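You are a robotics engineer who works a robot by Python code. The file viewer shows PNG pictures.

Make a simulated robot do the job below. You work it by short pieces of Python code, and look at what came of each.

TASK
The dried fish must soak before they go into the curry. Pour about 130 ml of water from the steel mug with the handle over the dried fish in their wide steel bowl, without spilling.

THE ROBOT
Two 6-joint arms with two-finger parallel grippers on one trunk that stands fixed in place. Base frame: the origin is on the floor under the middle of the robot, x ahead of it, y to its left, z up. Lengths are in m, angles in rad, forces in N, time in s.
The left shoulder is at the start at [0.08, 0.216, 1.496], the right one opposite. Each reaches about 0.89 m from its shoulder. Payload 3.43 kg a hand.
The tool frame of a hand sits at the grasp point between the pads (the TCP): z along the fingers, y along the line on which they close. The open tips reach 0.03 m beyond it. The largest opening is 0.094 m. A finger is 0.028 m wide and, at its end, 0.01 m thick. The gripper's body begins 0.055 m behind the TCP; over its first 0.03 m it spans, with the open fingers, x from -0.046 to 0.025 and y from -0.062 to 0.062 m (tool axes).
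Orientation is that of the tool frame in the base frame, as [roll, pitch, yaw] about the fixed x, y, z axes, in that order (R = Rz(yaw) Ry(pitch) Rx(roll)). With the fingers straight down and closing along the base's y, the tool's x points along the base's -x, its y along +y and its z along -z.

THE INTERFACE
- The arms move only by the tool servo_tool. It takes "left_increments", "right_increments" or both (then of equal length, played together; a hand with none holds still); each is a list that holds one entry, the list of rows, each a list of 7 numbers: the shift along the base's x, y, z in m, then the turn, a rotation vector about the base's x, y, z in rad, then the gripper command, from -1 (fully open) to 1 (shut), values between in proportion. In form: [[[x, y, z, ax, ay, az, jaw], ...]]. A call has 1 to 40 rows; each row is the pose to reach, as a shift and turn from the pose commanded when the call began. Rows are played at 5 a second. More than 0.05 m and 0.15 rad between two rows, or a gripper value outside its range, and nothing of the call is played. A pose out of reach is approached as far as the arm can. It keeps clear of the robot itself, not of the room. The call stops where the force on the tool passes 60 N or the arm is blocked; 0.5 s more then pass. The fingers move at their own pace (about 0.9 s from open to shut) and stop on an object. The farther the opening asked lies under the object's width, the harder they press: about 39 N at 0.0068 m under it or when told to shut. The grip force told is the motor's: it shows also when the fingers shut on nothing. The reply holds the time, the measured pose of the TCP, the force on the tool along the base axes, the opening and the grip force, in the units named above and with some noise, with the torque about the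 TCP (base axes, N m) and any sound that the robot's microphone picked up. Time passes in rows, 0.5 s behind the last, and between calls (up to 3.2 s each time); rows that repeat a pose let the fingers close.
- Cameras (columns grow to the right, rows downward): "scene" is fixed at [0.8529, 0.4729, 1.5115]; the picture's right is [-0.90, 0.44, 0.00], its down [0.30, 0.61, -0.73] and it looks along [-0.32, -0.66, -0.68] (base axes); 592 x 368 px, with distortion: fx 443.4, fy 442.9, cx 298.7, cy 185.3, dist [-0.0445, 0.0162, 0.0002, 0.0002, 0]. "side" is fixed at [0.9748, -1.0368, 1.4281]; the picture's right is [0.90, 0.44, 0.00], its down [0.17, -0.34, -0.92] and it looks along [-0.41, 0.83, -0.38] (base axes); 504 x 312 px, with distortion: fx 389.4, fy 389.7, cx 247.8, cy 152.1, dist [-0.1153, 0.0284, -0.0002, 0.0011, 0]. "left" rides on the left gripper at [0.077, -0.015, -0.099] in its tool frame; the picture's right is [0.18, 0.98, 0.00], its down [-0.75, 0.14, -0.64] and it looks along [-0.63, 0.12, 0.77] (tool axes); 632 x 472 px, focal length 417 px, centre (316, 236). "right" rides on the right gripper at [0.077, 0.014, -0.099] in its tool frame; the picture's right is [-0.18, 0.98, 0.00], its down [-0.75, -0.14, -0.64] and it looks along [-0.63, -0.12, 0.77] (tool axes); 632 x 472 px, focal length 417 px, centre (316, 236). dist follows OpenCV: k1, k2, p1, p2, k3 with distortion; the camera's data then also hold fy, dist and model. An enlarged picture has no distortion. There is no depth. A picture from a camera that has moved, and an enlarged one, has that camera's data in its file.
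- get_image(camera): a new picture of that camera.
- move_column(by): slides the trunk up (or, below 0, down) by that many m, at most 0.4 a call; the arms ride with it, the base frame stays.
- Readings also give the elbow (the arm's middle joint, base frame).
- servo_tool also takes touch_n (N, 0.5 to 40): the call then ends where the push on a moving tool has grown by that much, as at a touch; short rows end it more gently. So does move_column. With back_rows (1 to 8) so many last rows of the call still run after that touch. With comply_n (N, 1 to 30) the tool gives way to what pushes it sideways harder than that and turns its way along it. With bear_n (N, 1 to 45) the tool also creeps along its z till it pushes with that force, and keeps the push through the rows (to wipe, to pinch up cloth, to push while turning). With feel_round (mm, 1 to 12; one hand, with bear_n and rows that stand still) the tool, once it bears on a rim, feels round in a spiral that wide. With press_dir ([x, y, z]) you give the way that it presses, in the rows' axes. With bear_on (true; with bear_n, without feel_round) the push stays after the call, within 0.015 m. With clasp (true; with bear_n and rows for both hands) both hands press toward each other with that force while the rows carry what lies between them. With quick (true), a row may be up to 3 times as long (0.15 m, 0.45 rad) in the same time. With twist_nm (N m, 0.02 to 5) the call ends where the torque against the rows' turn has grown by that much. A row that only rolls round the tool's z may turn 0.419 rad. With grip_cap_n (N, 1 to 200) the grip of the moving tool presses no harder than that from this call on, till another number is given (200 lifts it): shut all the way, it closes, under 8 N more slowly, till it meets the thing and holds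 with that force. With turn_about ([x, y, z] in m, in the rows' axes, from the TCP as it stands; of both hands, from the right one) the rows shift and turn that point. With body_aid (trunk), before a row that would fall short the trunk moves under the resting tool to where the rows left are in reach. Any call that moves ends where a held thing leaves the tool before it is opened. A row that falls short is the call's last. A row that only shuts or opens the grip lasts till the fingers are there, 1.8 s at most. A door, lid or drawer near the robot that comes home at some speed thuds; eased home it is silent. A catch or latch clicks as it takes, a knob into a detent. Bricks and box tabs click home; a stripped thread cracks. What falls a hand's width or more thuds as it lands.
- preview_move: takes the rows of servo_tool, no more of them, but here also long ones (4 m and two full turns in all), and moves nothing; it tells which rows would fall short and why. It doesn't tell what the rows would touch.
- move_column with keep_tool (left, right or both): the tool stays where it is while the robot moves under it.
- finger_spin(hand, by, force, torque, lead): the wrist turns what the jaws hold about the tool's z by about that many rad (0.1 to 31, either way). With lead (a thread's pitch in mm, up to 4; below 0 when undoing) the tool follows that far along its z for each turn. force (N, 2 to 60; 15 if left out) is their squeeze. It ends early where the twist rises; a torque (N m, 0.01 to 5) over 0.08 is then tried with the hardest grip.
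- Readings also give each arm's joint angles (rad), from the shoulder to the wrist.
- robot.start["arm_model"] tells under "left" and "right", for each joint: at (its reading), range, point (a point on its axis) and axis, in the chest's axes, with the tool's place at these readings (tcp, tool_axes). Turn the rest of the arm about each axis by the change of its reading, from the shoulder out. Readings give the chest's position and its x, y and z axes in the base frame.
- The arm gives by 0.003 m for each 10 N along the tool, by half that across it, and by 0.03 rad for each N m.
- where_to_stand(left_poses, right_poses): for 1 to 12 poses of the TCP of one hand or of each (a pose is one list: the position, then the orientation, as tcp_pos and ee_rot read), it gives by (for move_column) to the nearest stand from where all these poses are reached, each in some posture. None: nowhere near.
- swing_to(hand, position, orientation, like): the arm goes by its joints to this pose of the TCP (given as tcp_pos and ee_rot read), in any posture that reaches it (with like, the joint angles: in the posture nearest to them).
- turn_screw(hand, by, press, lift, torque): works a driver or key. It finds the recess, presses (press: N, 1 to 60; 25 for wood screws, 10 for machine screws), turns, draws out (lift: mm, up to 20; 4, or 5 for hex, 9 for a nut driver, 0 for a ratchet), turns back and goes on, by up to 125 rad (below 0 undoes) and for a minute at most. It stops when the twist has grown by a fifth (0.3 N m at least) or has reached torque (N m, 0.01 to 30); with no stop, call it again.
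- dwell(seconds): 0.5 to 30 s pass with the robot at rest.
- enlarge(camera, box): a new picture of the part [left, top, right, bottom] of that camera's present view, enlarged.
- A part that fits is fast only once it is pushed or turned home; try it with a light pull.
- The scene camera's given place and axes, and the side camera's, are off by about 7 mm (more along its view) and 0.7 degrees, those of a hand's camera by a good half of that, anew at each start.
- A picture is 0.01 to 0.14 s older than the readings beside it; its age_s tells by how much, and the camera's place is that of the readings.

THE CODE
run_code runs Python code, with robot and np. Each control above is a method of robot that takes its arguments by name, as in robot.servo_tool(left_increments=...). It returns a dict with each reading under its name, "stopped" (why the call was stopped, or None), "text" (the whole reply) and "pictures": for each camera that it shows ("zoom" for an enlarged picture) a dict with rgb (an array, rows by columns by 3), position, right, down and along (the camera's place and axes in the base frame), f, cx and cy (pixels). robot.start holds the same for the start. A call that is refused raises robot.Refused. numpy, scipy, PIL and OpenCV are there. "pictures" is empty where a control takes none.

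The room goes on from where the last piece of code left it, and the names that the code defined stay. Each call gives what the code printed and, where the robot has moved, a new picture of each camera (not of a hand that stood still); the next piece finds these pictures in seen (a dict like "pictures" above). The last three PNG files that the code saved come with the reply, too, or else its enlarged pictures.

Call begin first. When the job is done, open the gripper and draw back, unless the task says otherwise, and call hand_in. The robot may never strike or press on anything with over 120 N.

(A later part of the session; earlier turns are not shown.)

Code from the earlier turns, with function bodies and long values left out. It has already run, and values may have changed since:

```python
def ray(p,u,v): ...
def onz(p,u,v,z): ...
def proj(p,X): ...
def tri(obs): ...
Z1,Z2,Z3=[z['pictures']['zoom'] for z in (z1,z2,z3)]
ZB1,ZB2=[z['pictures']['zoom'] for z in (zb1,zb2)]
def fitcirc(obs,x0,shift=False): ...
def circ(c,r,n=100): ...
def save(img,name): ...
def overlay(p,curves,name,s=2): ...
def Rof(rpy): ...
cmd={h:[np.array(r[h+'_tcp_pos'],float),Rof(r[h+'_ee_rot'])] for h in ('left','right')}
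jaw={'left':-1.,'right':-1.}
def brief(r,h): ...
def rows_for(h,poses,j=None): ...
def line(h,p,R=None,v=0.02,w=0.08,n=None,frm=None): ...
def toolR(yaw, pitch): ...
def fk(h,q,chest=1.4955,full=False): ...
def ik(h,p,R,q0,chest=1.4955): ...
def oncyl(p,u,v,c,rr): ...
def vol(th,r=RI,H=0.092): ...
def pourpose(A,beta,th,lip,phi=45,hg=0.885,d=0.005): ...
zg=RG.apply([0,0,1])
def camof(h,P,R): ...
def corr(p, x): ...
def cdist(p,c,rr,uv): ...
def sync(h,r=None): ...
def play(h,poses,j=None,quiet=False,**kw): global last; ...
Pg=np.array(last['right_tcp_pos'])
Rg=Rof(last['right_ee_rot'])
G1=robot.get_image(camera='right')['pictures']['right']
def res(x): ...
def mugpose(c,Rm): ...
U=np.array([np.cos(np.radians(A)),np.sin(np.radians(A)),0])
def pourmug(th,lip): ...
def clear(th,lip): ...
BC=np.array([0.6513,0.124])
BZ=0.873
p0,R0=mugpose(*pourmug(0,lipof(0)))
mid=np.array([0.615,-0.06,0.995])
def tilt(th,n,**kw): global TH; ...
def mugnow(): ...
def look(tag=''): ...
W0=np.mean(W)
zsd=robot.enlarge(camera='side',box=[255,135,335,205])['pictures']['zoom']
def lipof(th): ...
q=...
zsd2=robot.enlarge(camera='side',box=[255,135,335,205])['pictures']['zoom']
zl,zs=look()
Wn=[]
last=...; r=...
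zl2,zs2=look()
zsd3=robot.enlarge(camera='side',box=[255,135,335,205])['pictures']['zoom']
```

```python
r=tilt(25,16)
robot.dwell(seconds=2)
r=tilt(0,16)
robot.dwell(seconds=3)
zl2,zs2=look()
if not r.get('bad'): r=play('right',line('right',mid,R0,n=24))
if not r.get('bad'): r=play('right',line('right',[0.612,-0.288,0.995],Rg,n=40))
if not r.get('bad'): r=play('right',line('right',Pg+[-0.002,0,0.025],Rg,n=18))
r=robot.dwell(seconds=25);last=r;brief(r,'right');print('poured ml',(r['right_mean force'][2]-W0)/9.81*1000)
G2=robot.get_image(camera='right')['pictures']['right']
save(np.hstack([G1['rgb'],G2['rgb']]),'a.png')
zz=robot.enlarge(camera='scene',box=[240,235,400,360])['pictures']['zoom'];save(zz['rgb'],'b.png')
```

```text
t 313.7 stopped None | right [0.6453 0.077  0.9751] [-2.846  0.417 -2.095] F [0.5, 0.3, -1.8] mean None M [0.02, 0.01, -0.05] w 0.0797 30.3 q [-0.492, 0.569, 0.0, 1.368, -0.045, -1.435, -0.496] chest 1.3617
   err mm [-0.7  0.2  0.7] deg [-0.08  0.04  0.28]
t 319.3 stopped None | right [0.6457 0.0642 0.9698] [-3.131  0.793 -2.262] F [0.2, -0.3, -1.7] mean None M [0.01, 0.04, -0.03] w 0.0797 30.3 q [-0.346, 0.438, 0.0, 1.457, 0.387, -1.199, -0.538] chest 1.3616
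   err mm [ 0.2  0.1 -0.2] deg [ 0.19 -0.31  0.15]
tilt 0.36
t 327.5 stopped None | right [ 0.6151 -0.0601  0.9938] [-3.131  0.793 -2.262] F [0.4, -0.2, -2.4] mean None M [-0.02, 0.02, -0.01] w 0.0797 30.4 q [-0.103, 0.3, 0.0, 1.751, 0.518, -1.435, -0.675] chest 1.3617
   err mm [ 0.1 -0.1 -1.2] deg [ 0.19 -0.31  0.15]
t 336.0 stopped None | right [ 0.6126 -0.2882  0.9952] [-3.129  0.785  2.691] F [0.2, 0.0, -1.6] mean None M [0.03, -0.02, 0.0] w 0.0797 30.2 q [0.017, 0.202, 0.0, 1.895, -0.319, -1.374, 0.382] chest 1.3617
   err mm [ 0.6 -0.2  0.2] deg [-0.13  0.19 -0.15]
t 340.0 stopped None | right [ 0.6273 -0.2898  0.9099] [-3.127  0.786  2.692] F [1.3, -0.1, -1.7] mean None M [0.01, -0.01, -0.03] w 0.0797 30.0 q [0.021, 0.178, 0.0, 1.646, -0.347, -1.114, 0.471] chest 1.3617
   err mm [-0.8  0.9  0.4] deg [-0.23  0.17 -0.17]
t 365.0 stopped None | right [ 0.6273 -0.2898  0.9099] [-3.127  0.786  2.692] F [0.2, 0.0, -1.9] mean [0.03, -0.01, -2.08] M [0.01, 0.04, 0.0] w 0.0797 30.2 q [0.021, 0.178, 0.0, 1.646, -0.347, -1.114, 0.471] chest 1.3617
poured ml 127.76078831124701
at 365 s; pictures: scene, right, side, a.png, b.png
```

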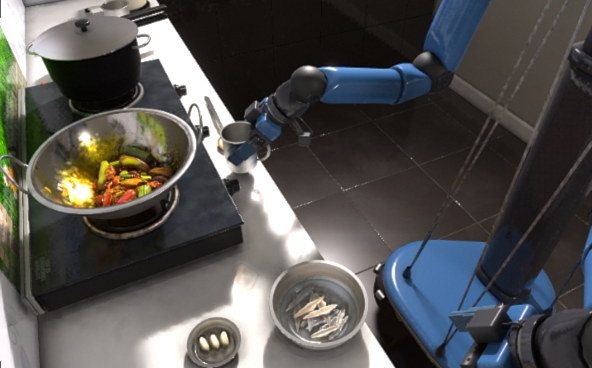

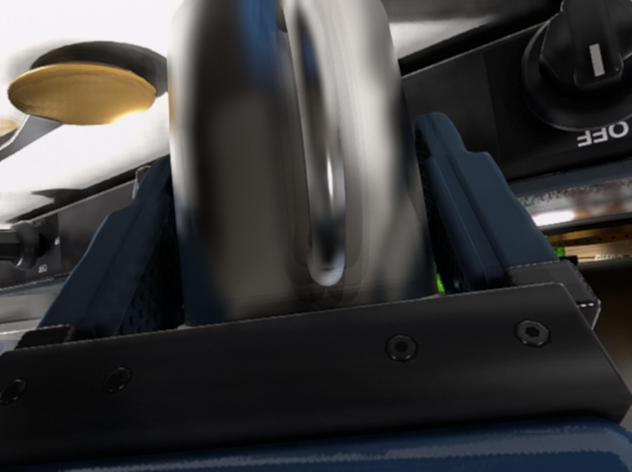

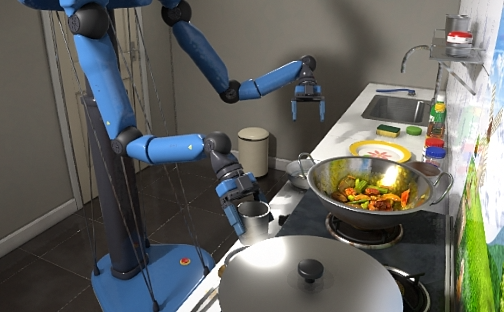

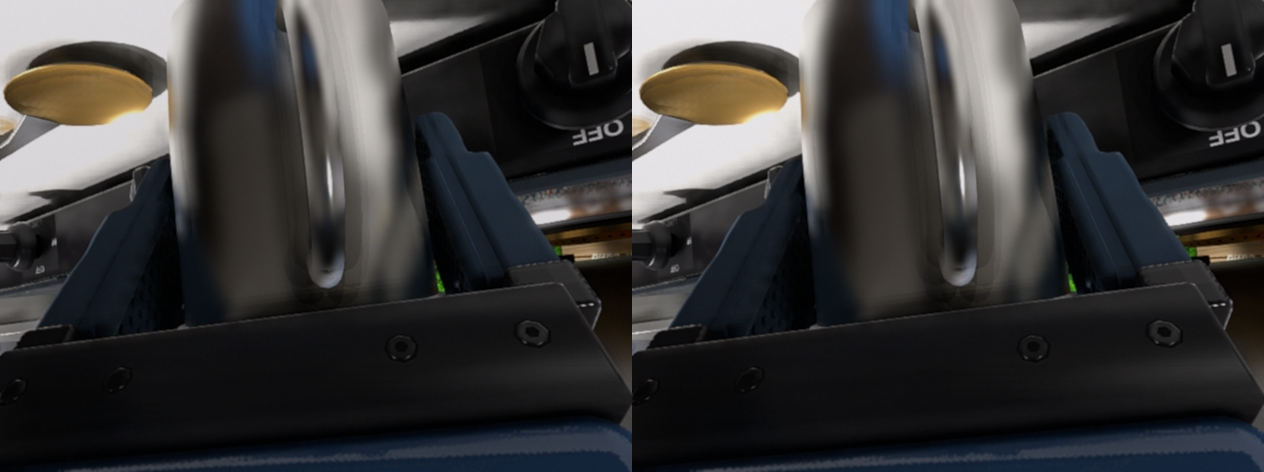

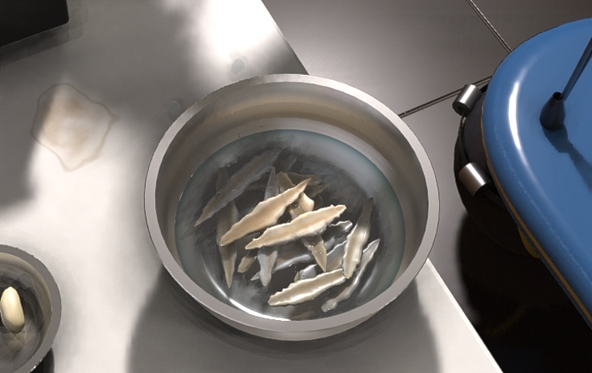

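```python
r=play('right',line('right',Pg+[0,0,0.005],Rg,n=10))
P1=cmd['right'][0].copy()
r=play('right',[(P1-[0,0,0.0005*k],Rg) for k in range(1,17)],touch_n=3)
r=robot.dwell(seconds=4);last=r;brief(r,'right');print(Pg)
```

```text
t 367.0 stopped None | right [ 0.6298 -0.2916  0.8894] [-3.131  0.784  2.691] F [0.4, 0.9, -2.6] mean None M [0.02, 0.05, 0.04] w 0.0797 30.3 q [0.023, 0.178, 0.0, 1.583, -0.358, -1.054, 0.494] chest 1.3616
   err mm [-0.3 -0.9 -0.1] deg [-0.03  0.21 -0.06]
t 370.3 stopped stopped in row 14 (right hand): the force on the tool changed by as much as was asked; the commanded pose now lies on the row's line, as far along as the tool got | right [ 0.6296 -0.2905  0.886 ] [-3.131  0.784  2.691] F [0.1, 0.4, -1.6] mean None M [0.05, 0.04, 0.01] w 0.0797 30.4 q [0.023, 0.178, 0.0, 1.571, -0.36, -1.044, 0.499] chest 1.3616
  ! stopped in row 14 (right hand): the force on the tool changed by as much as was asked; the commanded pose now lies on the row's line, as far along as the tool got
t 374.3 stopped None | right [ 0.6291 -0.2902  0.886 ] [-3.131  0.784  2.691] F [0.4, -0.3, -2.4] mean [-0.11, -0.14, -1.95] M [0.01, 0.02, 0.04] w 0.0797 29.8 q [0.021, 0.176, 0.0, 1.573, -0.361, -1.044, 0.501] chest 1.3617
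[ 0.6301 -0.2907  0.8845]
at 374 s; pictures: scene, right, side
```

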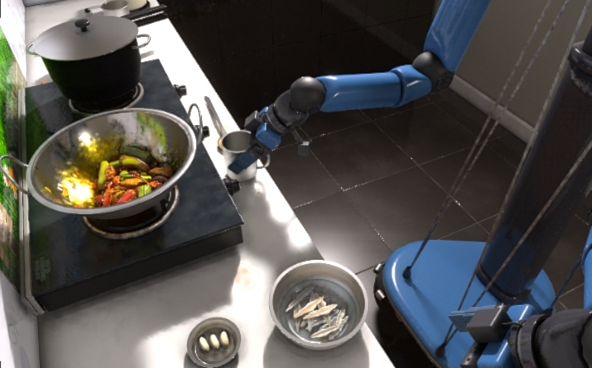

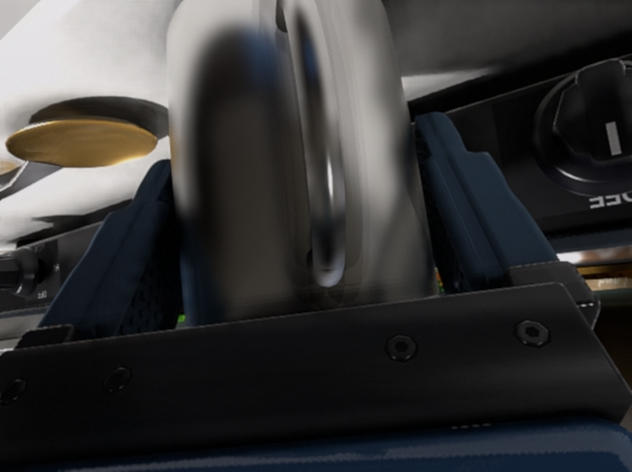

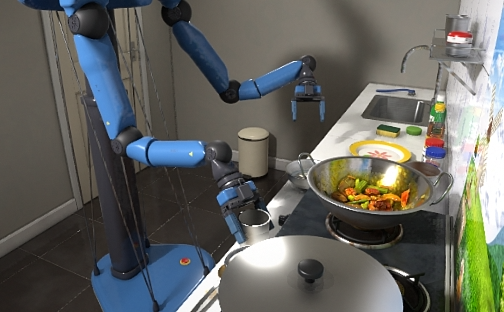

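```python
down=False
for i in range(6):
    P1,R1=cmd['right']
    r=play('right',[(P1-[0,0,0.0007],R1)]*3,quiet=True)
    r=robot.dwell(seconds=2);last=r;print(r['right_tcp_pos'],r['right_mean force'])
    if r['right_mean force'][2]>-0.6: down=True;break
if down:
    rows=[[0,0,0,0,0,0,j] for j in (-0.55,-0.65,-0.72,-0.8,-0.9,-1,-1,-1,-1)]
    r=robot.servo_tool(right_increments=[rows]);last=r;jaw['right']=-1.;brief(r,'right')
    if r['right_gripper_width']>0.092:
        r=play('right',line('right',cmd['right'][0]-0.08*zg,v=0.008))
        r=play('right',line('right',[0.52,-0.27,1.02],v=0.02))
ze=robot.enlarge(camera='scene',box=[195,110,295,200])['pictures']['zoom']
save(np.hstack([Z1['rgb'],ze['rgb']]),'a.png')
```

```text
[0.6293, -0.2902, 0.8859] [0.17, -0.46, 1.12]
t 379.6 stopped None | right [ 0.6294 -0.2909  0.8855] [-3.135  0.786  2.688] F [0.4, -0.5, 0.0] mean [-0.14, -0.12, 0.23] M [0.0, 0.0, 0.01] w 0.094 0.0 q [0.024, 0.178, 0.0, 1.569, -0.358, -1.04, 0.501] chest 1.3617
t 383.1 stopped None | right [ 0.5784 -0.2657  0.9415] [-3.133  0.786  2.688] F [0.0, 0.0, 0.4] mean None M [0.02, -0.05, -0.01] w 0.094 0.1 q [-0.042, 0.065, 0.0, 1.888, -0.37, -1.257, 0.485] chest 1.3617
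   err mm [-0.4  0.  -0.4] deg [ 0.02 -0.14 -0.09]
t 384.9 stopped None | right [ 0.5193 -0.2702  1.018 ] [-3.135  0.786  2.688] F [0.0, -0.3, -0.6] mean None M [0.01, -0.01, 0.0] w 0.094 0.0 q [-0.031, -0.002, 0.0, 2.232, -0.344, -1.513, 0.379] chest 1.3617
   err mm [-0.7 -0.2 -2. ] deg [ 0.1  -0.17 -0.01]
at 385 s; pictures: scene, right, side, a.png
```

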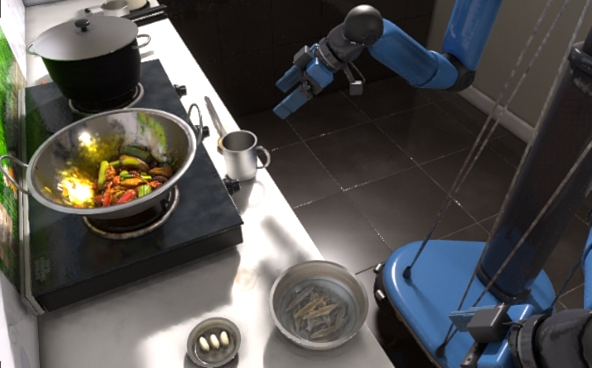

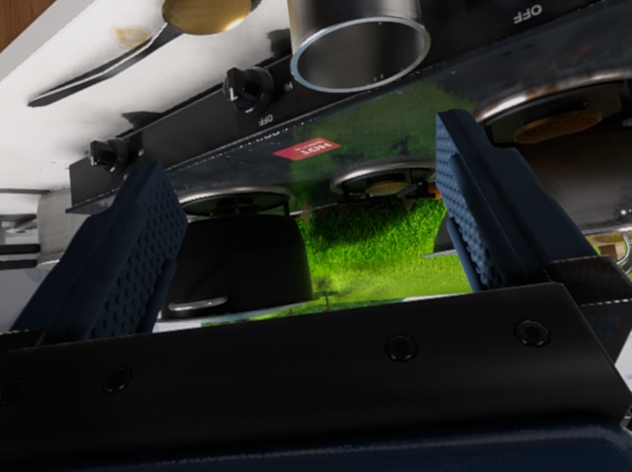

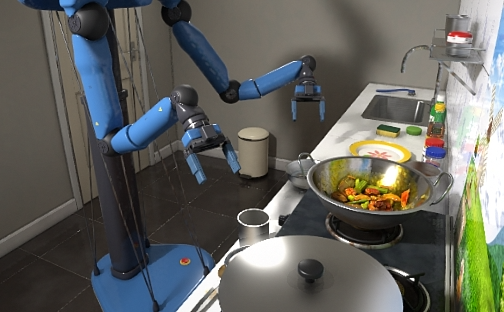

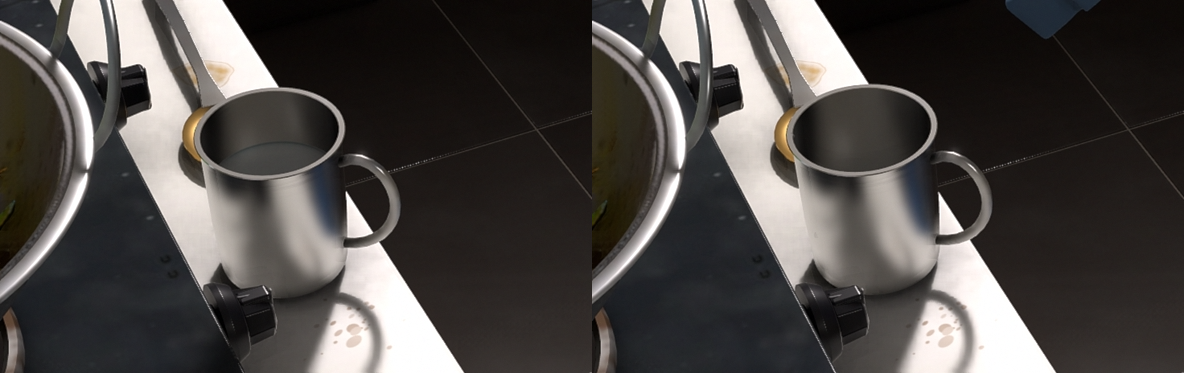

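```python
sync('left')
P=np.array([0.50,0.34,1.03]);R=toolR(-35,45)
q,e=ik('left',P,R,last['left_joint angles'],1.3617);print(q.round(2),e)
if e<1e-4: r=play('left',line('left',P,R))
a=robot.enlarge(camera='scene',box=[250,245,390,360])['pictures']['zoom']
b=robot.enlarge(camera='scene',box=[255,240,325,290])['pictures']['zoom']
c=robot.enlarge(camera='side',box=[268,165,318,205])['pictures']['zoom']
save(np.hstack([ZB1['rgb'],a['rgb']]),'a.png');save(b['rgb'],'b.png');save(c['rgb'],'c.png')
```

```text
[ 0.6   0.15  0.    2.08  0.75 -1.81 -0.87] 2.6038877700178653e-10
t 387.7 stopped None | left [0.5008 0.3396 1.03  ] [3.136 0.787 2.529] F [0.2, -0.5, 0.8] mean None M [-0.01, 0.02, -0.03] w 0.0941 0.0 q [0.6, 0.157, 0.0, 2.08, 0.747, -1.812, -0.864] chest 1.3617
   err mm [ 0.8 -0.4  0. ] deg [ 0.13 -0.21  0.13]
at 388 s; pictures: scene, left, side, a.png, b.png, c.png
```

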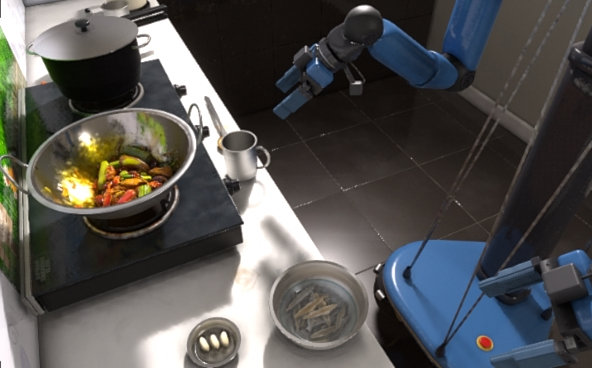

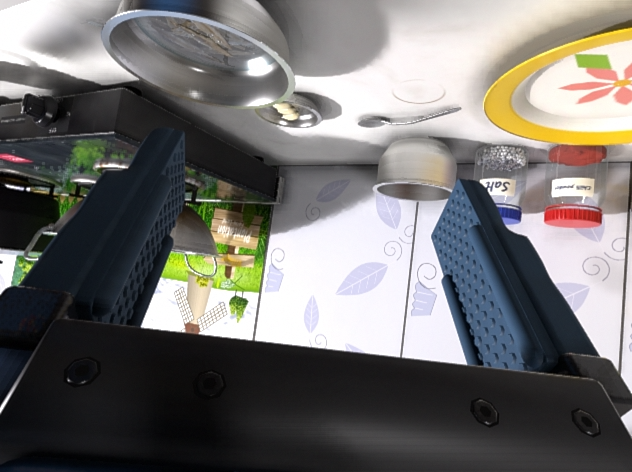

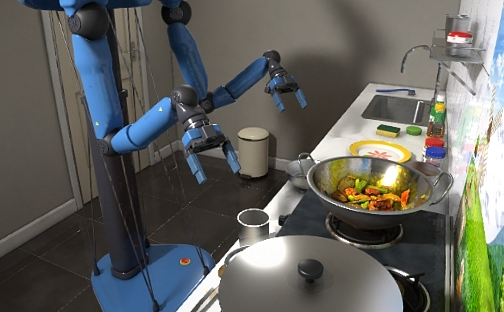

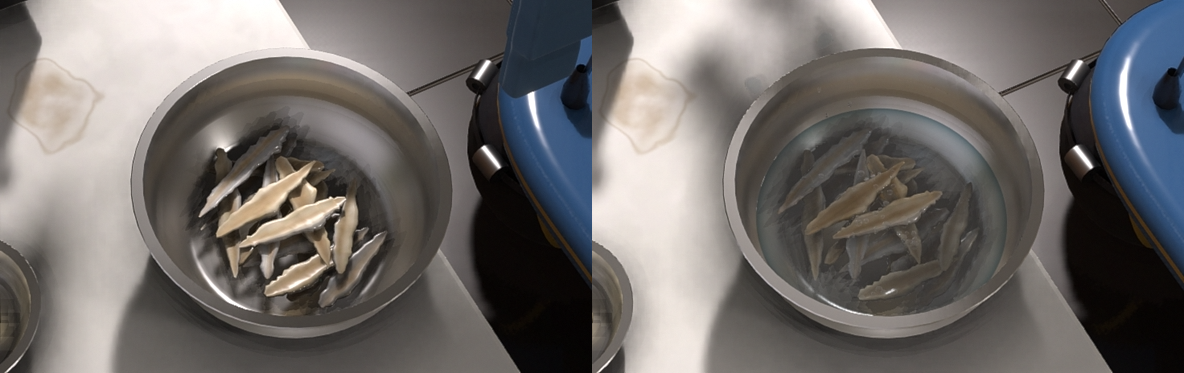

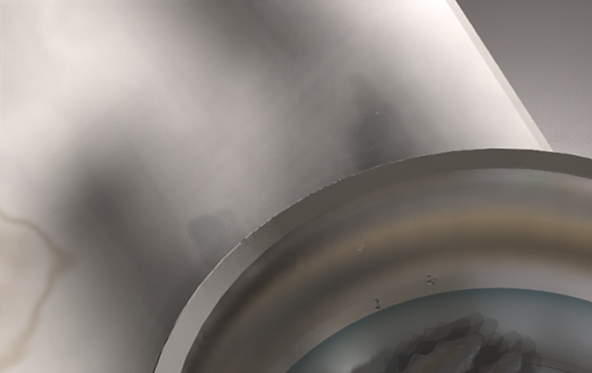

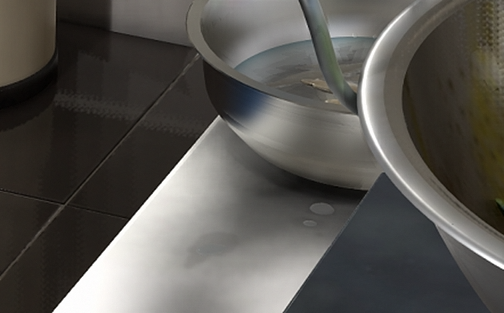

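Request:
hand_in()

```text
Handed in.
```

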